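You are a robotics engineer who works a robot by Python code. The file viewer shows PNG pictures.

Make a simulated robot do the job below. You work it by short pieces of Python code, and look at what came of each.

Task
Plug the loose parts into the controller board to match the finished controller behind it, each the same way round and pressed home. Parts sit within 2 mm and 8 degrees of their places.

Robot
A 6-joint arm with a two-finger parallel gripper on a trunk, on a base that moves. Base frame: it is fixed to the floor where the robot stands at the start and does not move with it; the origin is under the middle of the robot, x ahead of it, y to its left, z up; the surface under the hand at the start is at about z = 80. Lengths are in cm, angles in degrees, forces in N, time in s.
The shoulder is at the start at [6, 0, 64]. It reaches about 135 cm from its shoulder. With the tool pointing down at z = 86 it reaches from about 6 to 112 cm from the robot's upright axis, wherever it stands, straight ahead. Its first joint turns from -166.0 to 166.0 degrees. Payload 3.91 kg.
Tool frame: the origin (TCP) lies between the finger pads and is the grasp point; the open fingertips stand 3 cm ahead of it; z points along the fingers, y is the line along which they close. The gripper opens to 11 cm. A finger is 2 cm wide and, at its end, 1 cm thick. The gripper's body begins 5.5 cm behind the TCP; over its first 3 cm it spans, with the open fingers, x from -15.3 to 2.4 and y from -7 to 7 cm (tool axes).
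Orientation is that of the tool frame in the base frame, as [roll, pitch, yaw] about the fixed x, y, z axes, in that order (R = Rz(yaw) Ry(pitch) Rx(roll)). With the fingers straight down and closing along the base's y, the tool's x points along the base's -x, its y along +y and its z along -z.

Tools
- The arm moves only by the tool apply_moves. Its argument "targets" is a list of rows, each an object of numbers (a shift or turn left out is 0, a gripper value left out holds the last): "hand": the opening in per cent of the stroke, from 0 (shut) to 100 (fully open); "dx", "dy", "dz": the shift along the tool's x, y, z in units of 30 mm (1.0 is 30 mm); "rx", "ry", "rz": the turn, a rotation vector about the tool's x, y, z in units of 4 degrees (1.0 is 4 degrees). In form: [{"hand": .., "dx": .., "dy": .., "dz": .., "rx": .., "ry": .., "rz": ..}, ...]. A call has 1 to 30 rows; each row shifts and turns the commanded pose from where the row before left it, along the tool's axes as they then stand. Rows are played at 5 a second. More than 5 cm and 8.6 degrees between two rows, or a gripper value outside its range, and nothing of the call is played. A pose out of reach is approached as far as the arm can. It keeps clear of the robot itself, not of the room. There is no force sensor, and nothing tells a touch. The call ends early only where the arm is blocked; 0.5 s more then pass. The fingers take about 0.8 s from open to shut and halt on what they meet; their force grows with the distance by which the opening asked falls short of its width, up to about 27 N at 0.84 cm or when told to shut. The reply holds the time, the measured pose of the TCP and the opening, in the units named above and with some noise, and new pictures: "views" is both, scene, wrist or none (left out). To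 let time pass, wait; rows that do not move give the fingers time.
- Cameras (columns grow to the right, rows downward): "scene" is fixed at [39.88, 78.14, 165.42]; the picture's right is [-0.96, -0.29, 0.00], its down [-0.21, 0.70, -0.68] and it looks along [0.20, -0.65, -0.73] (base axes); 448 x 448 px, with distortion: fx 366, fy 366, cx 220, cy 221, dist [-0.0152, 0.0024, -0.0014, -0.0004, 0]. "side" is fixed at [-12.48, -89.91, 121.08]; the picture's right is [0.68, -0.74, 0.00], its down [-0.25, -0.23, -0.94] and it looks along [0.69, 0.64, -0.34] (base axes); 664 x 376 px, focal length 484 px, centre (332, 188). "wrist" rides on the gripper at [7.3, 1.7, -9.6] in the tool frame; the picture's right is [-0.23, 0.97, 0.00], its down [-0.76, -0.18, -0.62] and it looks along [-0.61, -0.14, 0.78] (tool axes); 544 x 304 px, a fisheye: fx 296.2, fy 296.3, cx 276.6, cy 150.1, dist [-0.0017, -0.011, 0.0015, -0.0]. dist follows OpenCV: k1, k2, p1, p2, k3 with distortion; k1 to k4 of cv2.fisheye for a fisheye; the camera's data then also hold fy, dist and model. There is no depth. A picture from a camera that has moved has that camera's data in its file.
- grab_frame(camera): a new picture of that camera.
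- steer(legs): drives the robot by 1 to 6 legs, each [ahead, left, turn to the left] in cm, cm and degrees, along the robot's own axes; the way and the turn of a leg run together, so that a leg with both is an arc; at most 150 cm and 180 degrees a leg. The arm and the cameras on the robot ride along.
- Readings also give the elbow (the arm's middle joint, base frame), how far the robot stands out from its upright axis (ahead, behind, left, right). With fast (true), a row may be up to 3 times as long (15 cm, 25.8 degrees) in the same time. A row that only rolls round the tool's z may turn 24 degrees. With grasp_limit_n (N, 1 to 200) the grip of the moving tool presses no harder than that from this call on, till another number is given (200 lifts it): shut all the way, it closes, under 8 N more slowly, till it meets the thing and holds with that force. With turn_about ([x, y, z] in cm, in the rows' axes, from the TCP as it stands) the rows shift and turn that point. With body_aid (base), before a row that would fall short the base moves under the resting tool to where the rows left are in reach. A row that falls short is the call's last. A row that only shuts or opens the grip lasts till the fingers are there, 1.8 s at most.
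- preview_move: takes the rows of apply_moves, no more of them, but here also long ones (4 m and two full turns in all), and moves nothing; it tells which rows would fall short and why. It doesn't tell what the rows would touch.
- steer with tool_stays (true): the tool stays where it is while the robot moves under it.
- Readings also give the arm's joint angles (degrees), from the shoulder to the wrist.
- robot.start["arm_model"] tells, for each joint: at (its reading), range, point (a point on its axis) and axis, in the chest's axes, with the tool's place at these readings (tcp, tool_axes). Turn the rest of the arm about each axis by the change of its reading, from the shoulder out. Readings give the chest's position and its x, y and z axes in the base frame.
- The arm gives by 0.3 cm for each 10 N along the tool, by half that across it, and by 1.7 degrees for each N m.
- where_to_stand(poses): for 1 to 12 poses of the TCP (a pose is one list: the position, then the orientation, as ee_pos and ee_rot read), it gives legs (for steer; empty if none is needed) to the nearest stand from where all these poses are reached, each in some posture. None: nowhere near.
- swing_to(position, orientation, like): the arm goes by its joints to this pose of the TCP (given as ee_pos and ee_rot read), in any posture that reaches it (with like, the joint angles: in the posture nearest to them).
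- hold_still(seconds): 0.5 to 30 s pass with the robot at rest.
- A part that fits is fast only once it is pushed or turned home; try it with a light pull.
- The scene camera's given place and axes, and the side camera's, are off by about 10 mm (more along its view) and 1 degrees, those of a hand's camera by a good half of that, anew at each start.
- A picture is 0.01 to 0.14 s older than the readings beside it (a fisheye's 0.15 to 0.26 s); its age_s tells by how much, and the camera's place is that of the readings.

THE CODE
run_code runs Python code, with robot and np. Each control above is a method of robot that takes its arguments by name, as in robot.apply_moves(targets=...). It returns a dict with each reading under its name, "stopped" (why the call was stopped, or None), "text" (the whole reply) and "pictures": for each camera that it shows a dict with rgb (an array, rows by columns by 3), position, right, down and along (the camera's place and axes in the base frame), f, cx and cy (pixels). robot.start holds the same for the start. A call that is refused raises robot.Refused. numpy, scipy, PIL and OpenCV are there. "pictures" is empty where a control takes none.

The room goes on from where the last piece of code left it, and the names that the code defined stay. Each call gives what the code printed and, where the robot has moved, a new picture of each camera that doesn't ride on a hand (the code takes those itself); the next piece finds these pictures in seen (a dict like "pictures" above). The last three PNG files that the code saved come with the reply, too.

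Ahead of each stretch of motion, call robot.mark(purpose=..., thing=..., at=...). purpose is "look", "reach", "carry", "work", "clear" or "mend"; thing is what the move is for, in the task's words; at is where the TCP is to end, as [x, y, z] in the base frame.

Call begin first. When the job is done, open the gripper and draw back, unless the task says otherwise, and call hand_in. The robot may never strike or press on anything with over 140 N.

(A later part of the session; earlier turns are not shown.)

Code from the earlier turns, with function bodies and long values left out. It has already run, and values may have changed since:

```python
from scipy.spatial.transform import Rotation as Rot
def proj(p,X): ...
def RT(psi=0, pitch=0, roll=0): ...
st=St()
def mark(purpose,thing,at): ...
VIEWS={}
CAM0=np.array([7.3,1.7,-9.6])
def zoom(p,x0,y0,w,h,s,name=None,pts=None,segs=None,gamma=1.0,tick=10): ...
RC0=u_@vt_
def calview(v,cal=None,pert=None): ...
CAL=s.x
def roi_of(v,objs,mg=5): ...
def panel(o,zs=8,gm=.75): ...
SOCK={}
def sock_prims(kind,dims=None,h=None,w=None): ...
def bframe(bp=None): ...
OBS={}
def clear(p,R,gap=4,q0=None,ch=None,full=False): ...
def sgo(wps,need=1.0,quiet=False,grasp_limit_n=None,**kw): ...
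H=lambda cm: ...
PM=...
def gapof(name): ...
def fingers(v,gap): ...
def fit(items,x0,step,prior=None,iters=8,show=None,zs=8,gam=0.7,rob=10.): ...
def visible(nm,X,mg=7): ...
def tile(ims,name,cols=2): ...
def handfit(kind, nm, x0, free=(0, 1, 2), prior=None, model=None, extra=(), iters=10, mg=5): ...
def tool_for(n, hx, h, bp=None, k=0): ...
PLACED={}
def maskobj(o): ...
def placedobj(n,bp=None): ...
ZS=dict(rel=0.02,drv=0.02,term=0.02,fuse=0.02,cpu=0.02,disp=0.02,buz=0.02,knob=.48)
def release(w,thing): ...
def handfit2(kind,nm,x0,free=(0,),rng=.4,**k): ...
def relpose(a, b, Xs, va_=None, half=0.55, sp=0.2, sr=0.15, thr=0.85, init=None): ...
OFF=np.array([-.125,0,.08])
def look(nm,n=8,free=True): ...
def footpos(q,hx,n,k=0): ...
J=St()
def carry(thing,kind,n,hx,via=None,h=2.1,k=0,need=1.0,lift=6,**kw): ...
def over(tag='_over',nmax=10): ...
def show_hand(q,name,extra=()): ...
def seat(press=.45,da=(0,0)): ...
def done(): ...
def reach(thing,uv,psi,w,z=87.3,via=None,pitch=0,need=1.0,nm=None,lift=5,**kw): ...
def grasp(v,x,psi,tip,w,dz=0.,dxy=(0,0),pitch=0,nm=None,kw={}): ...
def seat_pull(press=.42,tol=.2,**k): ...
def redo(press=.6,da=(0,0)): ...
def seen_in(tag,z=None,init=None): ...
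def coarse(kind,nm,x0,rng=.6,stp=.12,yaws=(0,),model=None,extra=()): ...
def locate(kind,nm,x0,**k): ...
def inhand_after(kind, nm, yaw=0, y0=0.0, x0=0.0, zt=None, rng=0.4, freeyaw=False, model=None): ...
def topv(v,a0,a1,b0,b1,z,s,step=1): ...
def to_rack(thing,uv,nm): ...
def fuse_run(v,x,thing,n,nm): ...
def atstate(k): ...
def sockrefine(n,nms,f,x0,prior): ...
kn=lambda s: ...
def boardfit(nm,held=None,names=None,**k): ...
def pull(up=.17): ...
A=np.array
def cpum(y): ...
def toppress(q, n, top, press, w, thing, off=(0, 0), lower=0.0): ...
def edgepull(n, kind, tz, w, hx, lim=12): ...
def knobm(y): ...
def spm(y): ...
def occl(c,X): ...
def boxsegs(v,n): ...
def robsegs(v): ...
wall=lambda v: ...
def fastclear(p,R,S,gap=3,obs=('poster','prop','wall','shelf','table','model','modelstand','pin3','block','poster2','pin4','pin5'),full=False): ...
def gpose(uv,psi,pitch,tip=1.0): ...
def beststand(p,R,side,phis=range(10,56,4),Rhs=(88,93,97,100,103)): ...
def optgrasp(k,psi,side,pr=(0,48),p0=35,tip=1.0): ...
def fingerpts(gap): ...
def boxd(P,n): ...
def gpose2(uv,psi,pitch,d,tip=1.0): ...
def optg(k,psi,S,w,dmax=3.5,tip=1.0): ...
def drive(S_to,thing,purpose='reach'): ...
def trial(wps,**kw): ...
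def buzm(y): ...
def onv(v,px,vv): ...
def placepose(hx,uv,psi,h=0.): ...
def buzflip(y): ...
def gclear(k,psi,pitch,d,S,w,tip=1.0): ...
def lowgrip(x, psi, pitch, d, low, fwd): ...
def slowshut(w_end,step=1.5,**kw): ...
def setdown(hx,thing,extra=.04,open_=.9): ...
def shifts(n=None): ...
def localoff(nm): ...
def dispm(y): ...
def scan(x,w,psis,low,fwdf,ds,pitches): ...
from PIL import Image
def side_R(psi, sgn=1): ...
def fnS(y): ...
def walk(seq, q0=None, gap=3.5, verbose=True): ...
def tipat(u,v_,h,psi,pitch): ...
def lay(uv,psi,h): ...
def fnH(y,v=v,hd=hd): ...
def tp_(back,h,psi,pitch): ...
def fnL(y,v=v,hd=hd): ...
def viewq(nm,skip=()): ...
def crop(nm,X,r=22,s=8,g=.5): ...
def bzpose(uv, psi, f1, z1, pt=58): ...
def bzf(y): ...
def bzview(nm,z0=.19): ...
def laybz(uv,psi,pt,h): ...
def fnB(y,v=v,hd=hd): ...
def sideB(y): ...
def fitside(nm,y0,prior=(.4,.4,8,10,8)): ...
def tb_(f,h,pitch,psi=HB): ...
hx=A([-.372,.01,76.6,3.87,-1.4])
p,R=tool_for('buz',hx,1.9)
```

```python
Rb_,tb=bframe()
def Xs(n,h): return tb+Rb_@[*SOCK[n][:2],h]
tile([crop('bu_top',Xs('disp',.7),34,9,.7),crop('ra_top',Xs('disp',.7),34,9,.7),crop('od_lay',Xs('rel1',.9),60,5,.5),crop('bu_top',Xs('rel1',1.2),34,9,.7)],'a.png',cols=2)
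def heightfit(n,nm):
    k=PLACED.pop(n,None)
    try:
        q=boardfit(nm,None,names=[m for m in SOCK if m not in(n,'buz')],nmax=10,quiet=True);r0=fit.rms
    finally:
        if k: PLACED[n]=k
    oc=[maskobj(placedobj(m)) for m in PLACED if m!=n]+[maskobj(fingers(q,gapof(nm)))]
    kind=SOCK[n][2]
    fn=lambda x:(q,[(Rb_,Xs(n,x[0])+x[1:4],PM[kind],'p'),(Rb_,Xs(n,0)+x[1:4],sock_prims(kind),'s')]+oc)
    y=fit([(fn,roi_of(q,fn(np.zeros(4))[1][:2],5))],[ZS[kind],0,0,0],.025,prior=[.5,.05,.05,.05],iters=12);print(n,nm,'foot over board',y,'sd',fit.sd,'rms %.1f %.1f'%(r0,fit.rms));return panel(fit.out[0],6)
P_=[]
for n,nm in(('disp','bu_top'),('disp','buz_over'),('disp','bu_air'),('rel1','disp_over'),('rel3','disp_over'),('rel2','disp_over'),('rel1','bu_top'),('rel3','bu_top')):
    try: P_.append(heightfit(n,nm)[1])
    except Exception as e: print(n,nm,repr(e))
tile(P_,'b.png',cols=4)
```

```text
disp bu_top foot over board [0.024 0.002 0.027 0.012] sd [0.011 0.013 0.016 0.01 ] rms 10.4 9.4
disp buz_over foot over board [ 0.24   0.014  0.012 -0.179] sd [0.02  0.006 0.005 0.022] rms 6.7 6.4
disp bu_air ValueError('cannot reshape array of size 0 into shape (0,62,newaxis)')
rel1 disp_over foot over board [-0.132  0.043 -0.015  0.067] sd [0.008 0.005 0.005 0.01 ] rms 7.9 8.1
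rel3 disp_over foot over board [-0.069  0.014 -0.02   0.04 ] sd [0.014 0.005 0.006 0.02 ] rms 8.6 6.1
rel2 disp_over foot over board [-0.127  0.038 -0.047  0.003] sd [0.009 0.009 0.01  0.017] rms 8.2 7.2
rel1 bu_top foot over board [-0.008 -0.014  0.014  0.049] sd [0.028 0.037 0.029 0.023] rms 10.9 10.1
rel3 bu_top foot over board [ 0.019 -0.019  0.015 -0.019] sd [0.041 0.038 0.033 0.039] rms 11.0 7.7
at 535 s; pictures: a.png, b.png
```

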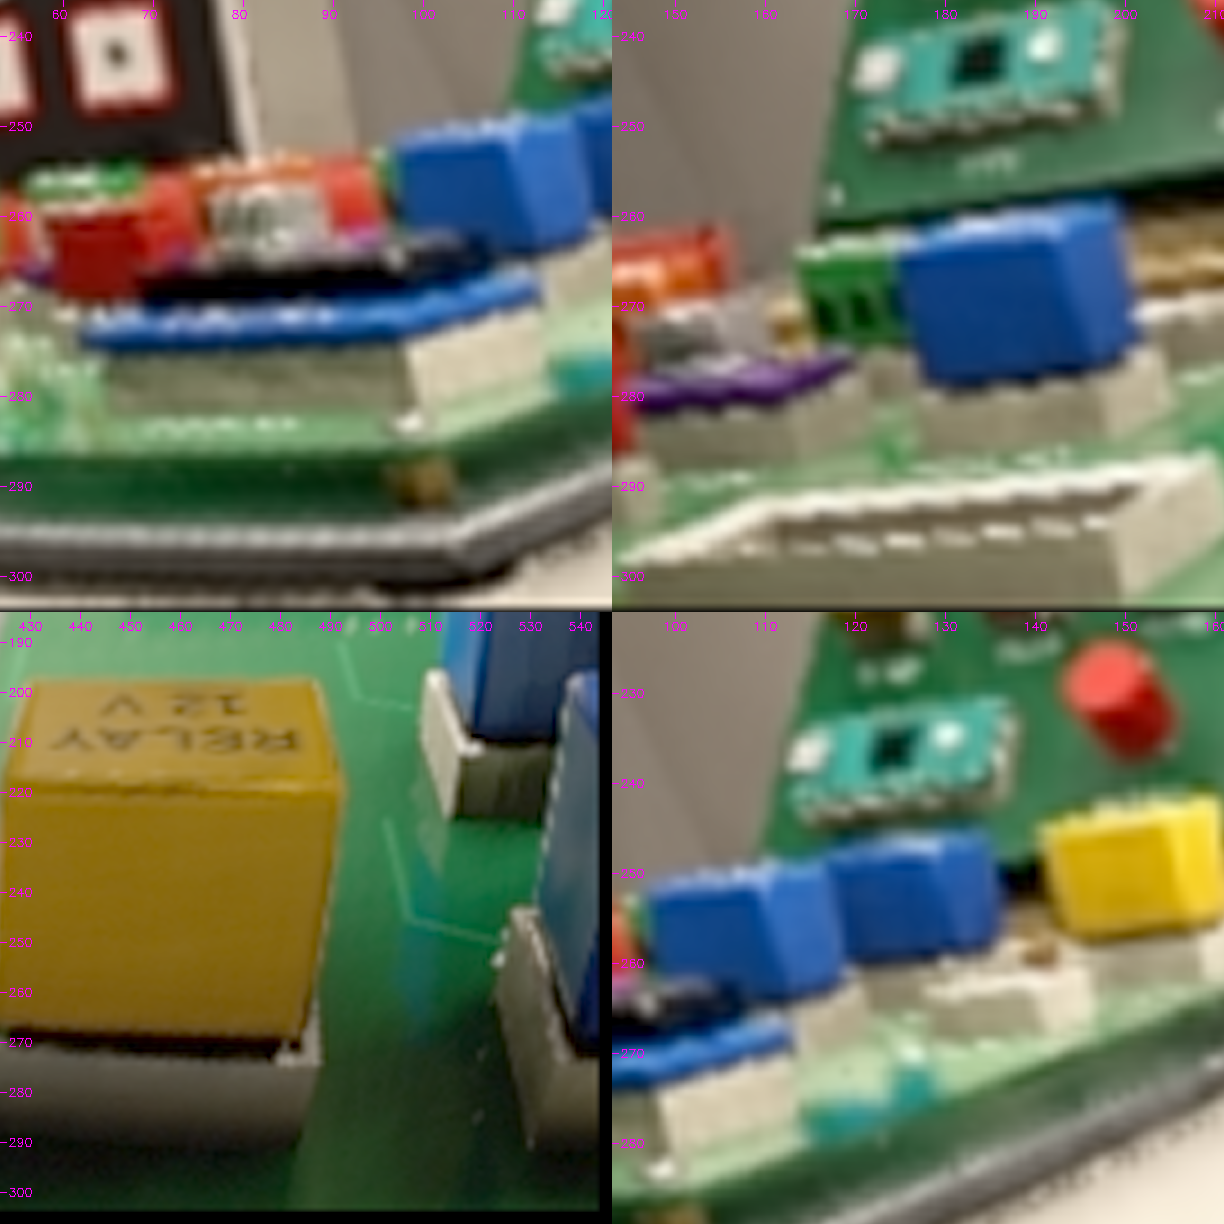

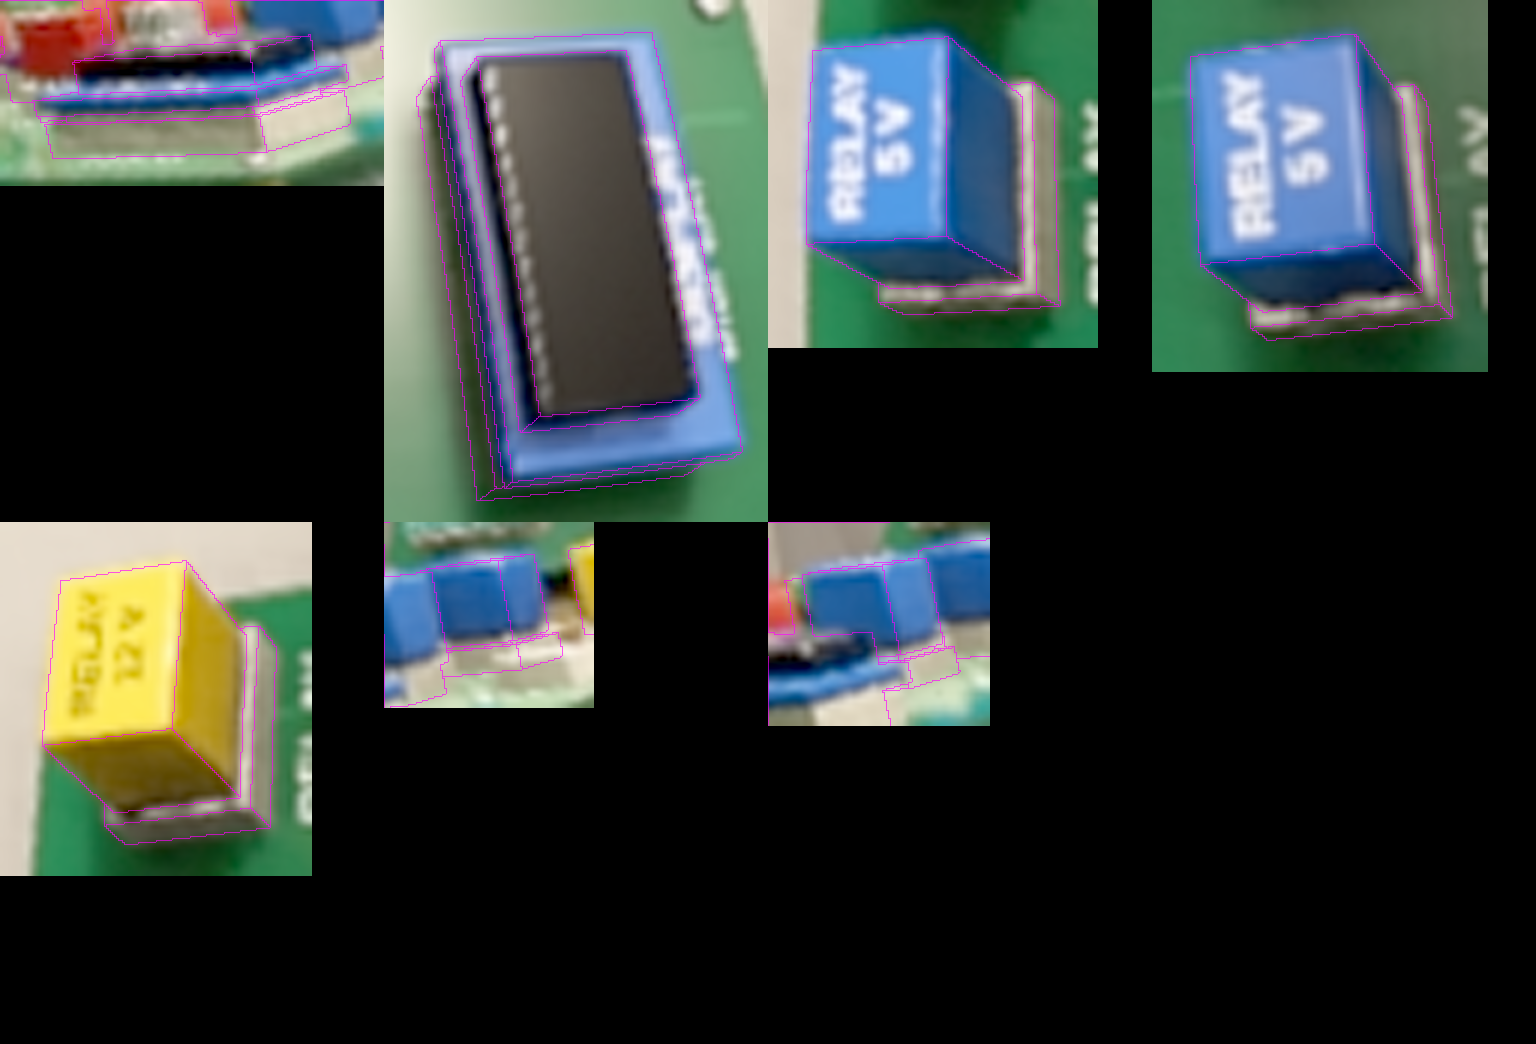

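```python
def simview(p,R):
    q=dict(calview(VIEWS['buz_pull']));q['position']=p+R@(CAM0+CAL[:3]);Rc=R@RC0@Rot.from_rotvec(np.radians(CAL[3:6])).as_matrix()
    q['right'],q['down'],q['along']=Rc.T;q['tp']=p;q['tR']=R;return q
for p,psi,pt in(((53,31,92),-10,38),((52,30,91.5),0,40),((53,32,93),-15,32)):
    q=simview(A(p,float) if False else np.array(p,float),RT(psi,pt));d=Xs('buz',.6)-q['position']
    print(p,psi,pt,'cam',q['position'].round(1),'dist %.1f elev %.0f'%(np.linalg.norm(d),np.degrees(np.arcsin(-d[2]/np.linalg.norm(d)))),{n:proj(q,Xs(n,1))[0].round().tolist() for n in('buz','disp','cpu','out1','rel2','grip')},clear(np.array(p,float),RT(psi,pt),8))
```

```text
(53, 31, 92) -10 38 cam [41.7 35.3 95. ] dist 25.3 elev 31 {'buz': [282.0, 239.0], 'disp': [298.0, 289.0], 'cpu': [67.0, 349.0], 'out1': [79.0, 265.0], 'rel2': [265.0, 220.0], 'grip': [212.0, 323.0]} ([(11.0, 'finger', 'pin8'), (14.0, 'cam', 'table'), (14.7, 'finger', 'pliers')], array([ 56.05 , -29.014,   0.   , 134.16 ,  28.777,  45.72 , -48.969]), np.float64(1.7763568394002505e-14), np.float64(12.839972879189673))
(52, 30, 91.5) 0 40 cam [40.  32.3 94.1] dist 25.6 elev 29 {'buz': [288.0, 234.0], 'disp': [288.0, 282.0], 'cpu': [70.0, 313.0], 'out1': [100.0, 245.0], 'rel2': [277.0, 215.0], 'grip': [198.0, 304.0]} ([(10.0, 'finger', 'pin8'), (13.9, 'cam', 'table'), (14.4, 'finger', 'pliers')], array([ 62.663, -27.457,   0.   , 134.309,  38.944,  52.267, -69.333]), np.float64(2.1316282072803006e-14), np.float64(12.69100082491704))
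(53, 32, 93) -15 32 cam [42.5 37.2 97.3] dist 26.5 elev 36 {'buz': [279.0, 230.0], 'disp': [304.0, 281.0], 'cpu': [89.0, 360.0], 'out1': [79.0, 266.0], 'rel2': [259.0, 211.0], 'grip': [228.0, 320.0]} ([(12.5, 'finger', 'pin8'), (15.9, 'finger', 'pliers'), (16.0, 'cam', 'table')], array([ 51.199, -28.996,   0.   , 131.792,  16.785,  48.778, -32.058]), np.float64(2.842170943040401e-14), np.float64(15.208111501166911))
at 535 s; pictures: none, as the robot has not moved
```

```python
pF,RF=A([46.5,27,89.5]),RT(15,55)
q=simview(pF,RF);d=Xs('buz',.6)-q['position'];print(np.linalg.norm(d),np.degrees(np.arcsin(-d[2]/np.linalg.norm(d))),{n:proj(q,Xs(n,1))[0].round().tolist() for n in('buz','disp','cpu','out1','rel2','grip')})
done()
mark('clear','buzzer',pF)
wF=[(st.p+[0,0,5.5],None),(A([54,27,92.5]),RT(-25,28),H(7)),(pF,RF,100.)]
sgo(wF,need=2.5,blend=3,vend=1.)
v=look('final',n=16);print(st.last['finger_gap'])
Image.fromarray(VIEWS['final']['rgb'].astype(np.uint8)).resize((1632,912),Image.BICUBIC).save('a.png')
tile([crop('final',Xs('buz',.8),30,14,.7)],'b.png')
```

```text
29.05556588110381 14.09139283324931 {'buz': [294.0, 234.0], 'disp': [269.0, 258.0], 'cpu': [103.0, 272.0], 'out1': [149.0, 245.0], 'rel2': [295.0, 225.0], 'grip': [196.0, 268.0]}
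rows 18 nearest [(5.3, 'finger', 'pliers', 0), (5.7, 'brown', 'pin0', 0), (8.2, 'finger', 'pin8', 13)] joint margin 9 ik 0.00
t540.4 n18 cmd [46.5 27.  89.5] [15. 55.  0.] err [-0.047  0.233  0.25 ] [-0.163  0.163 -0.064] gap 10.95
10.95
at 541 s; pictures: scene, side, a.png, b.png
```

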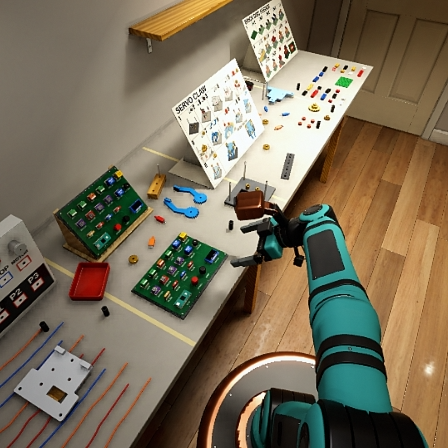

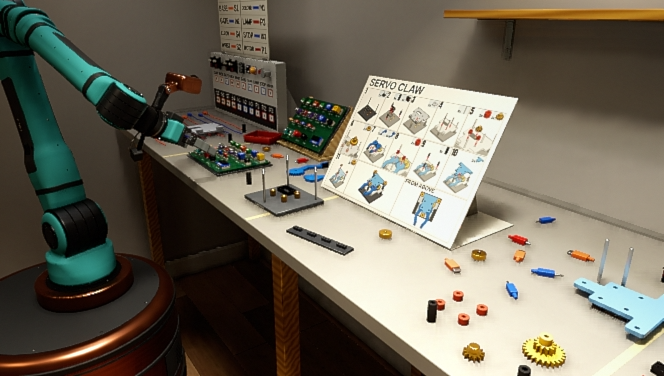

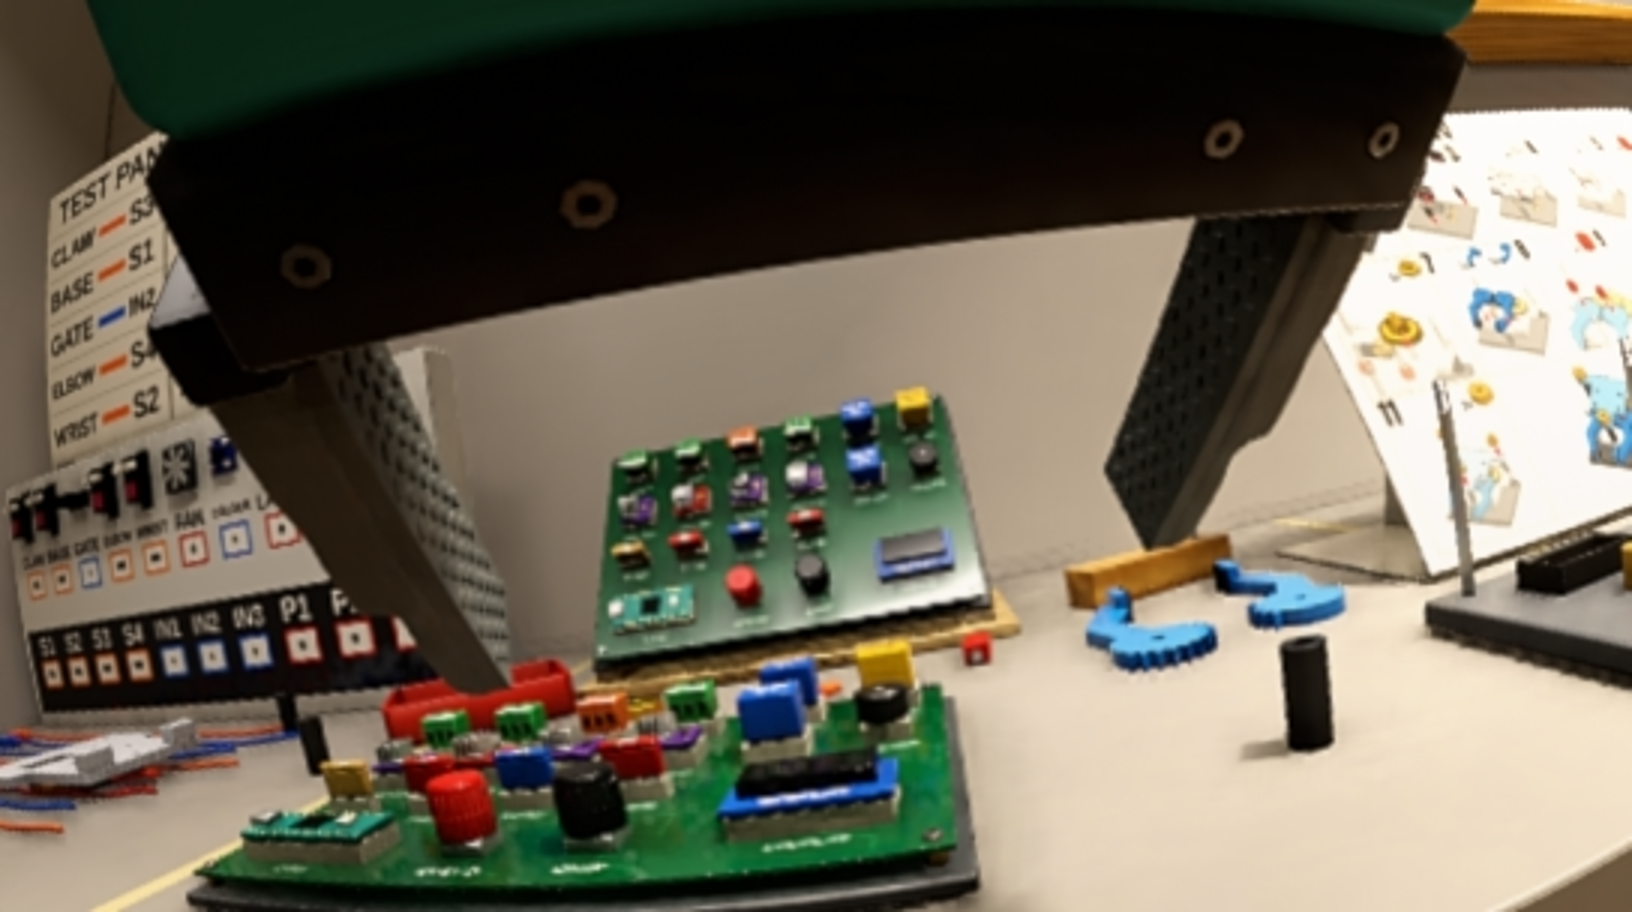

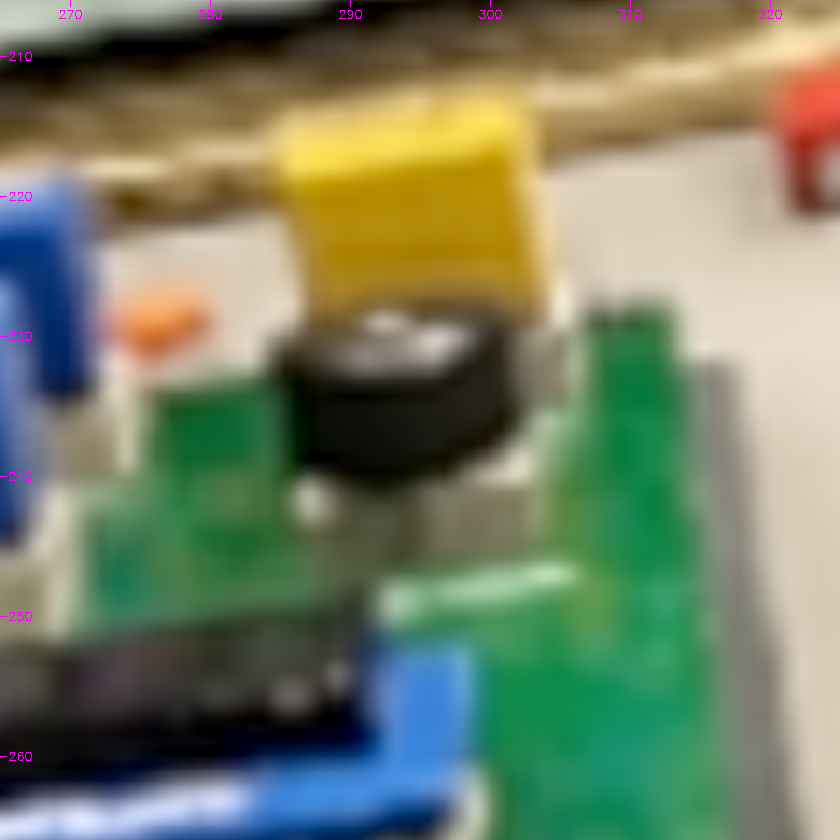

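```python
P_=[]
for n in('buz','disp','cpu','speed','grip'):
    try: P_.append(heightfit(n,'final')[1])
    except Exception as e: print(n,repr(e))
tile(P_,'c.png',cols=5)
import cv2
def facecrop(q,R,t,h,half=(1.6,1.6),s=55):
    a=np.linspace(half[0],-half[0],int(2*half[0]*s));b=np.linspace(half[1],-half[1],int(2*half[1]*s))
    Aa,Bb=np.meshgrid(a,b,indexing='ij');X=np.stack([Aa,Bb,0*Aa+h],-1).reshape(-1,3)@R.T+t
    u=proj(q,X).astype(np.float32).reshape(*Aa.shape,2)
    im=cv2.remap(np.clip(q['rgb'],0,255).astype(np.uint8),u[...,0],u[...,1],cv2.INTER_CUBIC);return (255*(im/255.)**.7).astype(np.uint8)
Rm,tm,_,_=OBS['model'];print(Rm.round(2),tm)
top={k:max(p[3][2] for p in PM[k]) for k in PM if k in('term','drv','fuse','rel','buz','cpu','disp','knob')};print(top)
keys=list(VIEWS);rowsM=[];rowsB=[]
for n in SOCK:
    kind=SOCK[n][2];h=top[kind]*(.75 if kind in('drv','cpu','disp') else 1)+ZS[kind];i0=keys.index('y_pull' if n=='rel2' else n+'_in') if (n+'_in' in keys or n=='rel2') else 0
    best=None
    for nm in keys[i0+1:]:
        try: q=calview(VIEWS[nm])
        except Exception: continue
        if nm.startswith(n+'_'): continue
        X=Xs(n,h);d=X-q['position'];dist=np.linalg.norm(d);el=-d[2]/dist
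        if dist<40 and all(visible(nm,X+Rb_@[0,s*(2 if kind in('cpu','disp') else .7),0],8) for s in(-1,1)):
            sc=dist/max(el,.05)**.8
            if best is None or sc<best[0]: best=(sc,nm,q)
    half=(1.5,2.8) if kind in('cpu','disp') else (1.5,1.5)
    b=facecrop(best[2],Rb_,Xs(n,0),h,half) if best else None
    bm=None
    for nm in keys[:25]:
        try: q=calview(VIEWS[nm])
        except Exception: continue
        X=tm+Rm@[*SOCK[n][:2],h];dist=np.linalg.norm(X-q['position'])
        if dist<45 and visible(nm,X,8) and (bm is None or dist<bm[0]): bm=(dist,nm,q)
    m=facecrop(bm[2],Rm,tm+Rm@[*SOCK[n][:2],0],h,half) if bm else None
    print(n,best and best[1],bm and bm[1],end=' | ')
    z=np.zeros((165,int(2*half[1]*55),3),np.uint8);im=np.vstack([m if m is not None else z,b if b is not None else z]);im=np.ascontiguousarray(im);cv2.putText(im,n,(2,14),0,.5,(255,255,255),1);rowsM.append(im)
def strip(L): return np.hstack([np.pad(i,((0,8),(0,6),(0,0))) for i in L])
s1,s2,s3=strip(rowsM[:8]),strip(rowsM[8:16]),strip(rowsM[16:]);W=max(s.shape[1] for s in(s1,s2,s3))
Image.fromarray(np.vstack([np.pad(s,((0,0),(0,W-s.shape[1]),(0,0))) for s in(s1,s2,s3)])).save('a.png')
```

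```text
buz final foot over board [ 0.095  0.031 -0.014 -0.03 ] sd [0.023 0.035 0.01  0.017] rms 8.6 9.6
disp final foot over board [0.079 0.08  0.055 0.028] sd [0.012 0.022 0.006 0.013] rms 8.3 8.1
cpu final foot over board [ 0.021 -0.036  0.015  0.042] sd [0.015 0.01  0.015 0.014] rms 8.8 7.1
speed final foot over board [ 0.58  -0.089 -0.062 -0.089] sd [0.019 0.022 0.018 0.014] rms 8.6 7.5
grip final foot over board [ 0.445  0.     0.003 -0.008] sd [0.01  0.014 0.013 0.01 ] rms 8.6 6.9
[[ 0.64 -0.   -0.77]
 [ 0.    1.   -0.  ]
 [ 0.77  0.    0.64]] [88.406 34.68  88.319]
{'rel': np.float64(2.2), 'term': np.float64(1.88), 'drv': np.float64(1.6), 'fuse': np.float64(1.85), 'cpu': np.float64(1.02), 'disp': np.float64(1.35), 'knob': np.float64(1.6446144618346483), 'buz': np.float64(1.52)}
out1 drv2_pull C1 | drv1 fuse2_pull C1 | fuse1 drv2_pull C1 | out2 drv2_pull C1 | drv2 speed_pull C1 | fuse2 speed_pull C1 | out3 out2_pull C1 | drv3 fuse4_pull C1 | fuse3 cpu_in C1 | out4 rel1_pull C2 | drv4 out4_pull C2 | fuse4 drv4_in C2 | rel1 buz_in C2 | rel2 rel3_pull C2 | rel3 buz_in C2 | buz final C2 | cpu drv2_pull C1 | disp buz_pull C2 | speed rel1_pull C1 | grip out4_in C1 |
at 541 s; pictures: c.png, a.png
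```

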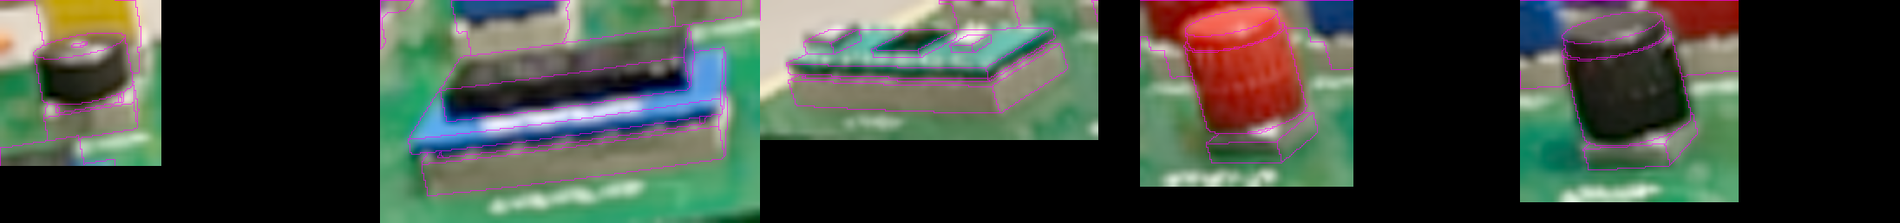

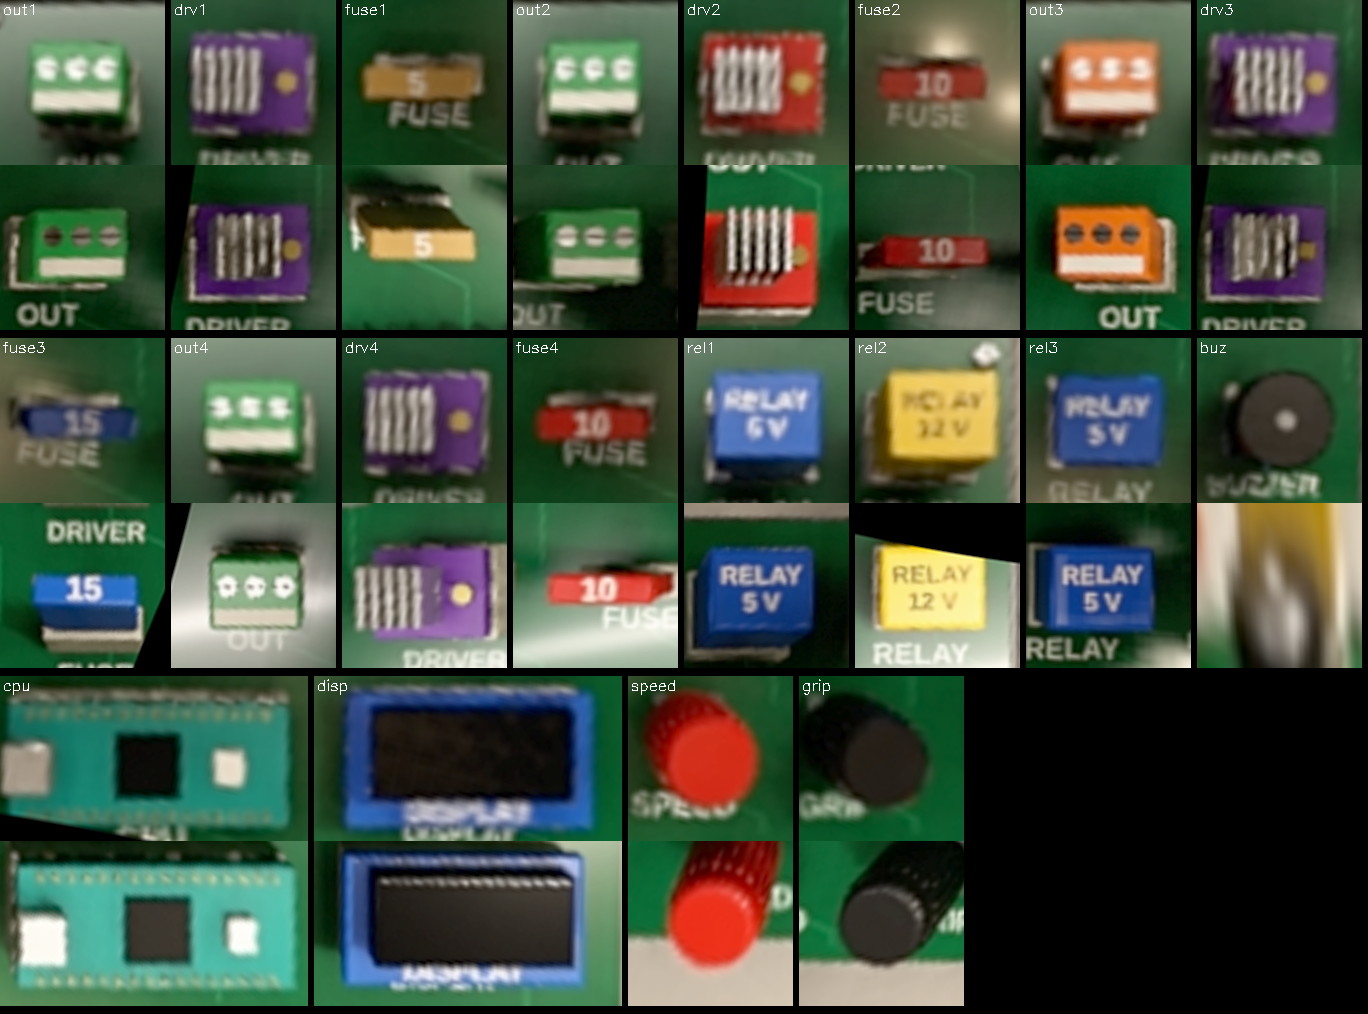

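```python
def avg(c,n=6): return np.mean([robot.grab_frame(camera=c)['pictures'][c]['rgb'] for _ in range(n)],0).astype(np.uint8)
s0=robot.start['pictures'];a1_,b1_=avg('scene'),avg('side')
up=lambda im,k:np.array(Image.fromarray(np.asarray(im,np.uint8)).resize((int(im.shape[1]*k),int(im.shape[0]*k)),Image.BICUBIC))
Image.fromarray(np.hstack([up(s0['scene']['rgb'][30:448,0:390],2.1),up(a1_[30:448,0:390],2.1)])).save('a.png')
Image.fromarray(np.vstack([up(s0['side']['rgb'][60:376,100:664],2),up(b1_[60:376,100:664],2)])).save('b.png')
```

```text
at 541 s; pictures: a.png, b.png
```

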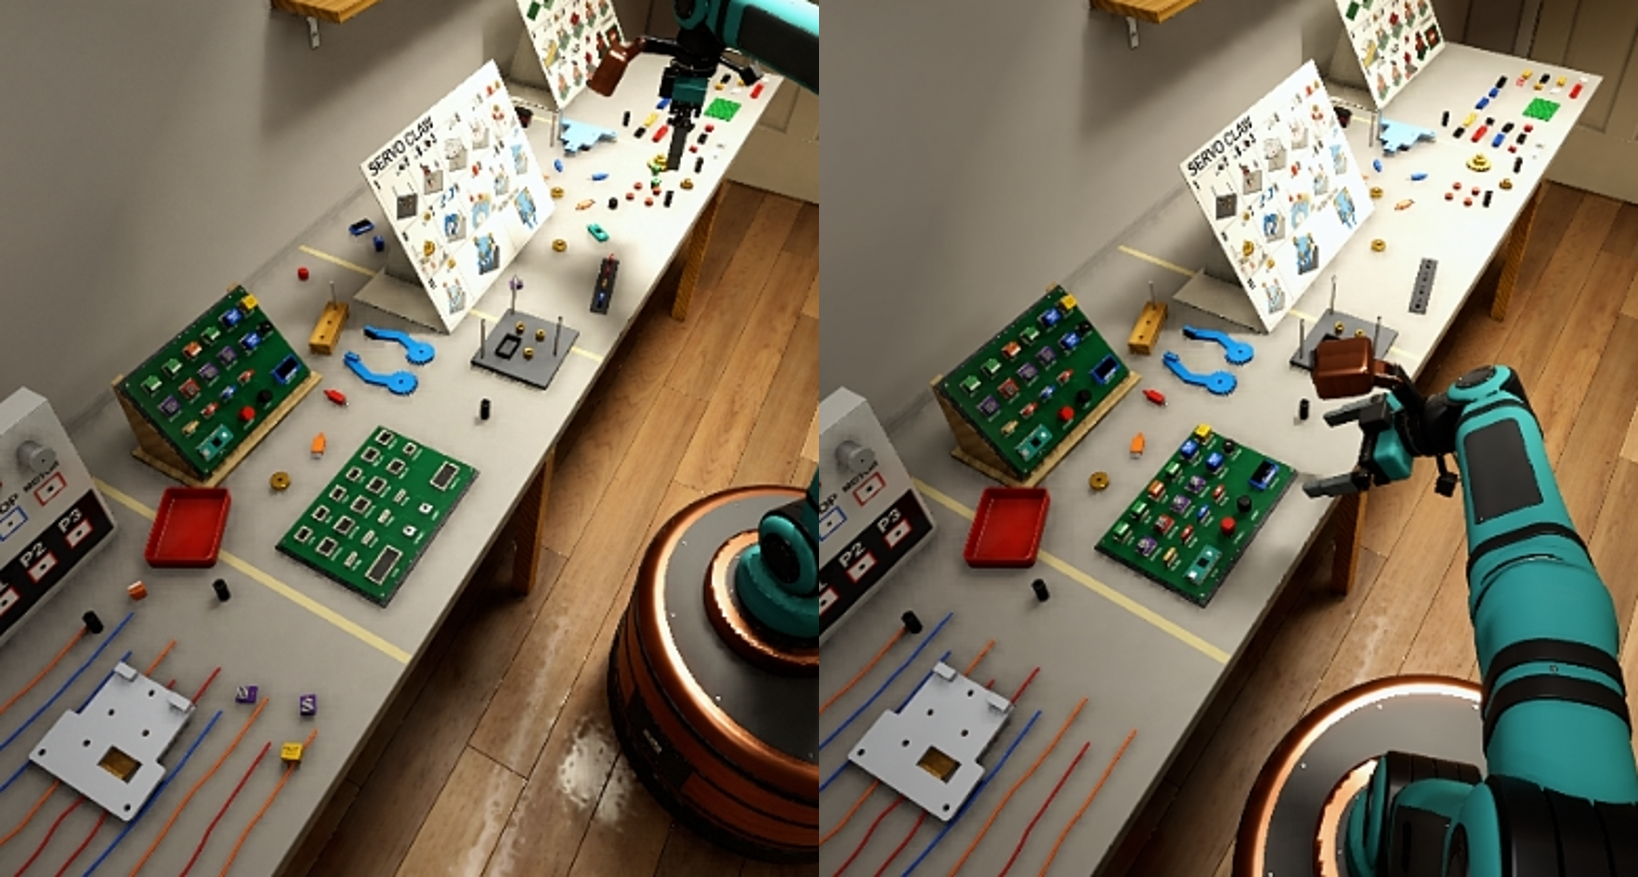

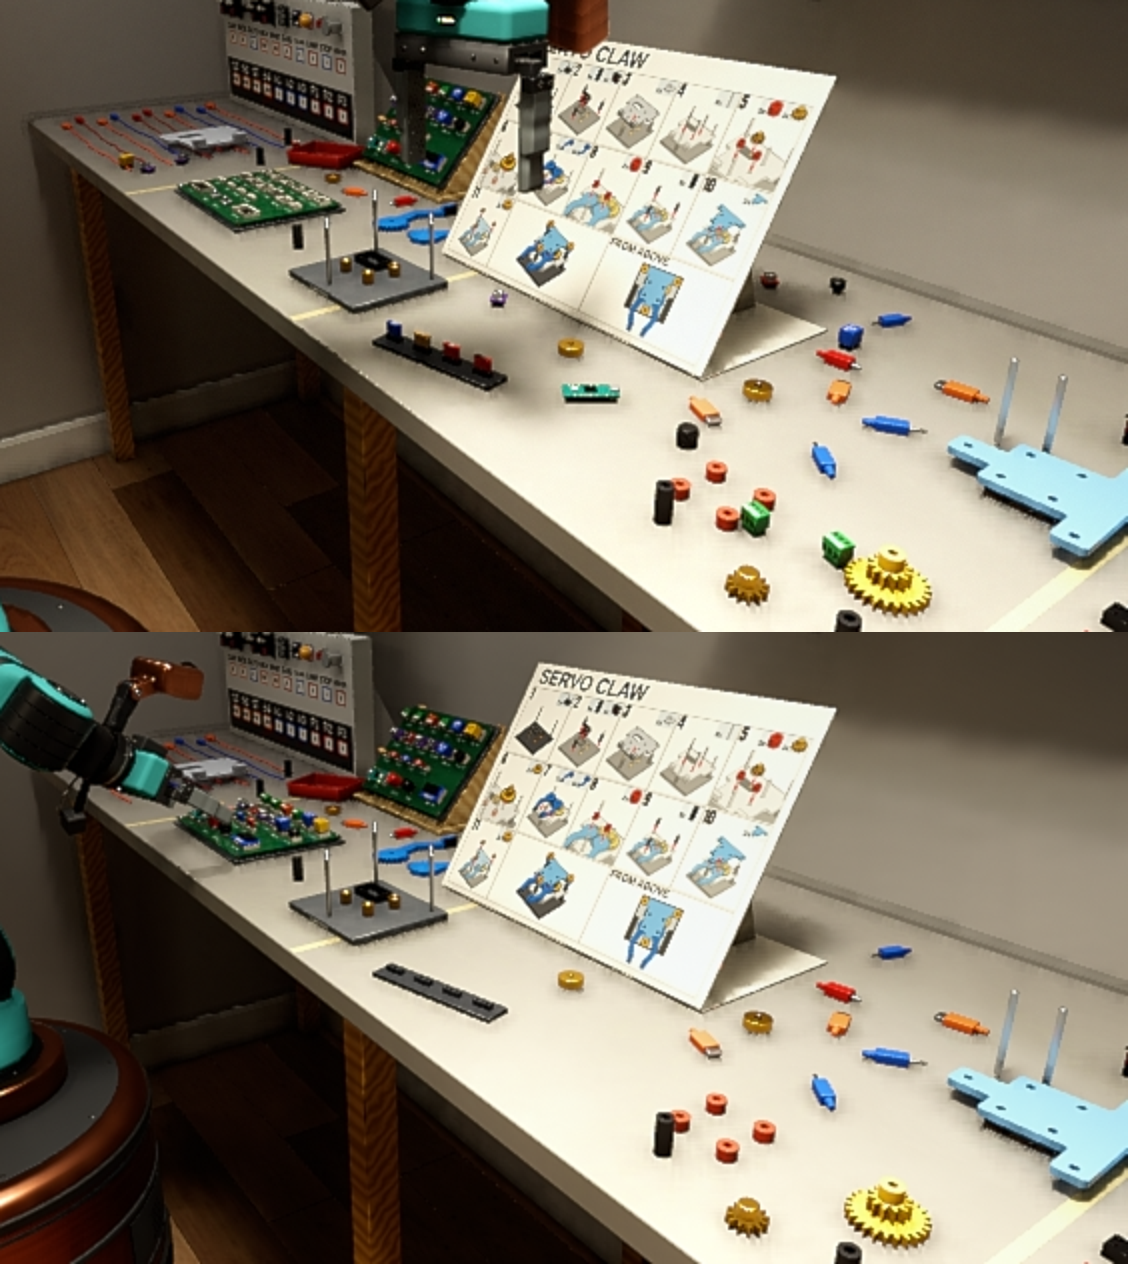

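Request:
hand_in()

```text
Handed in.
```

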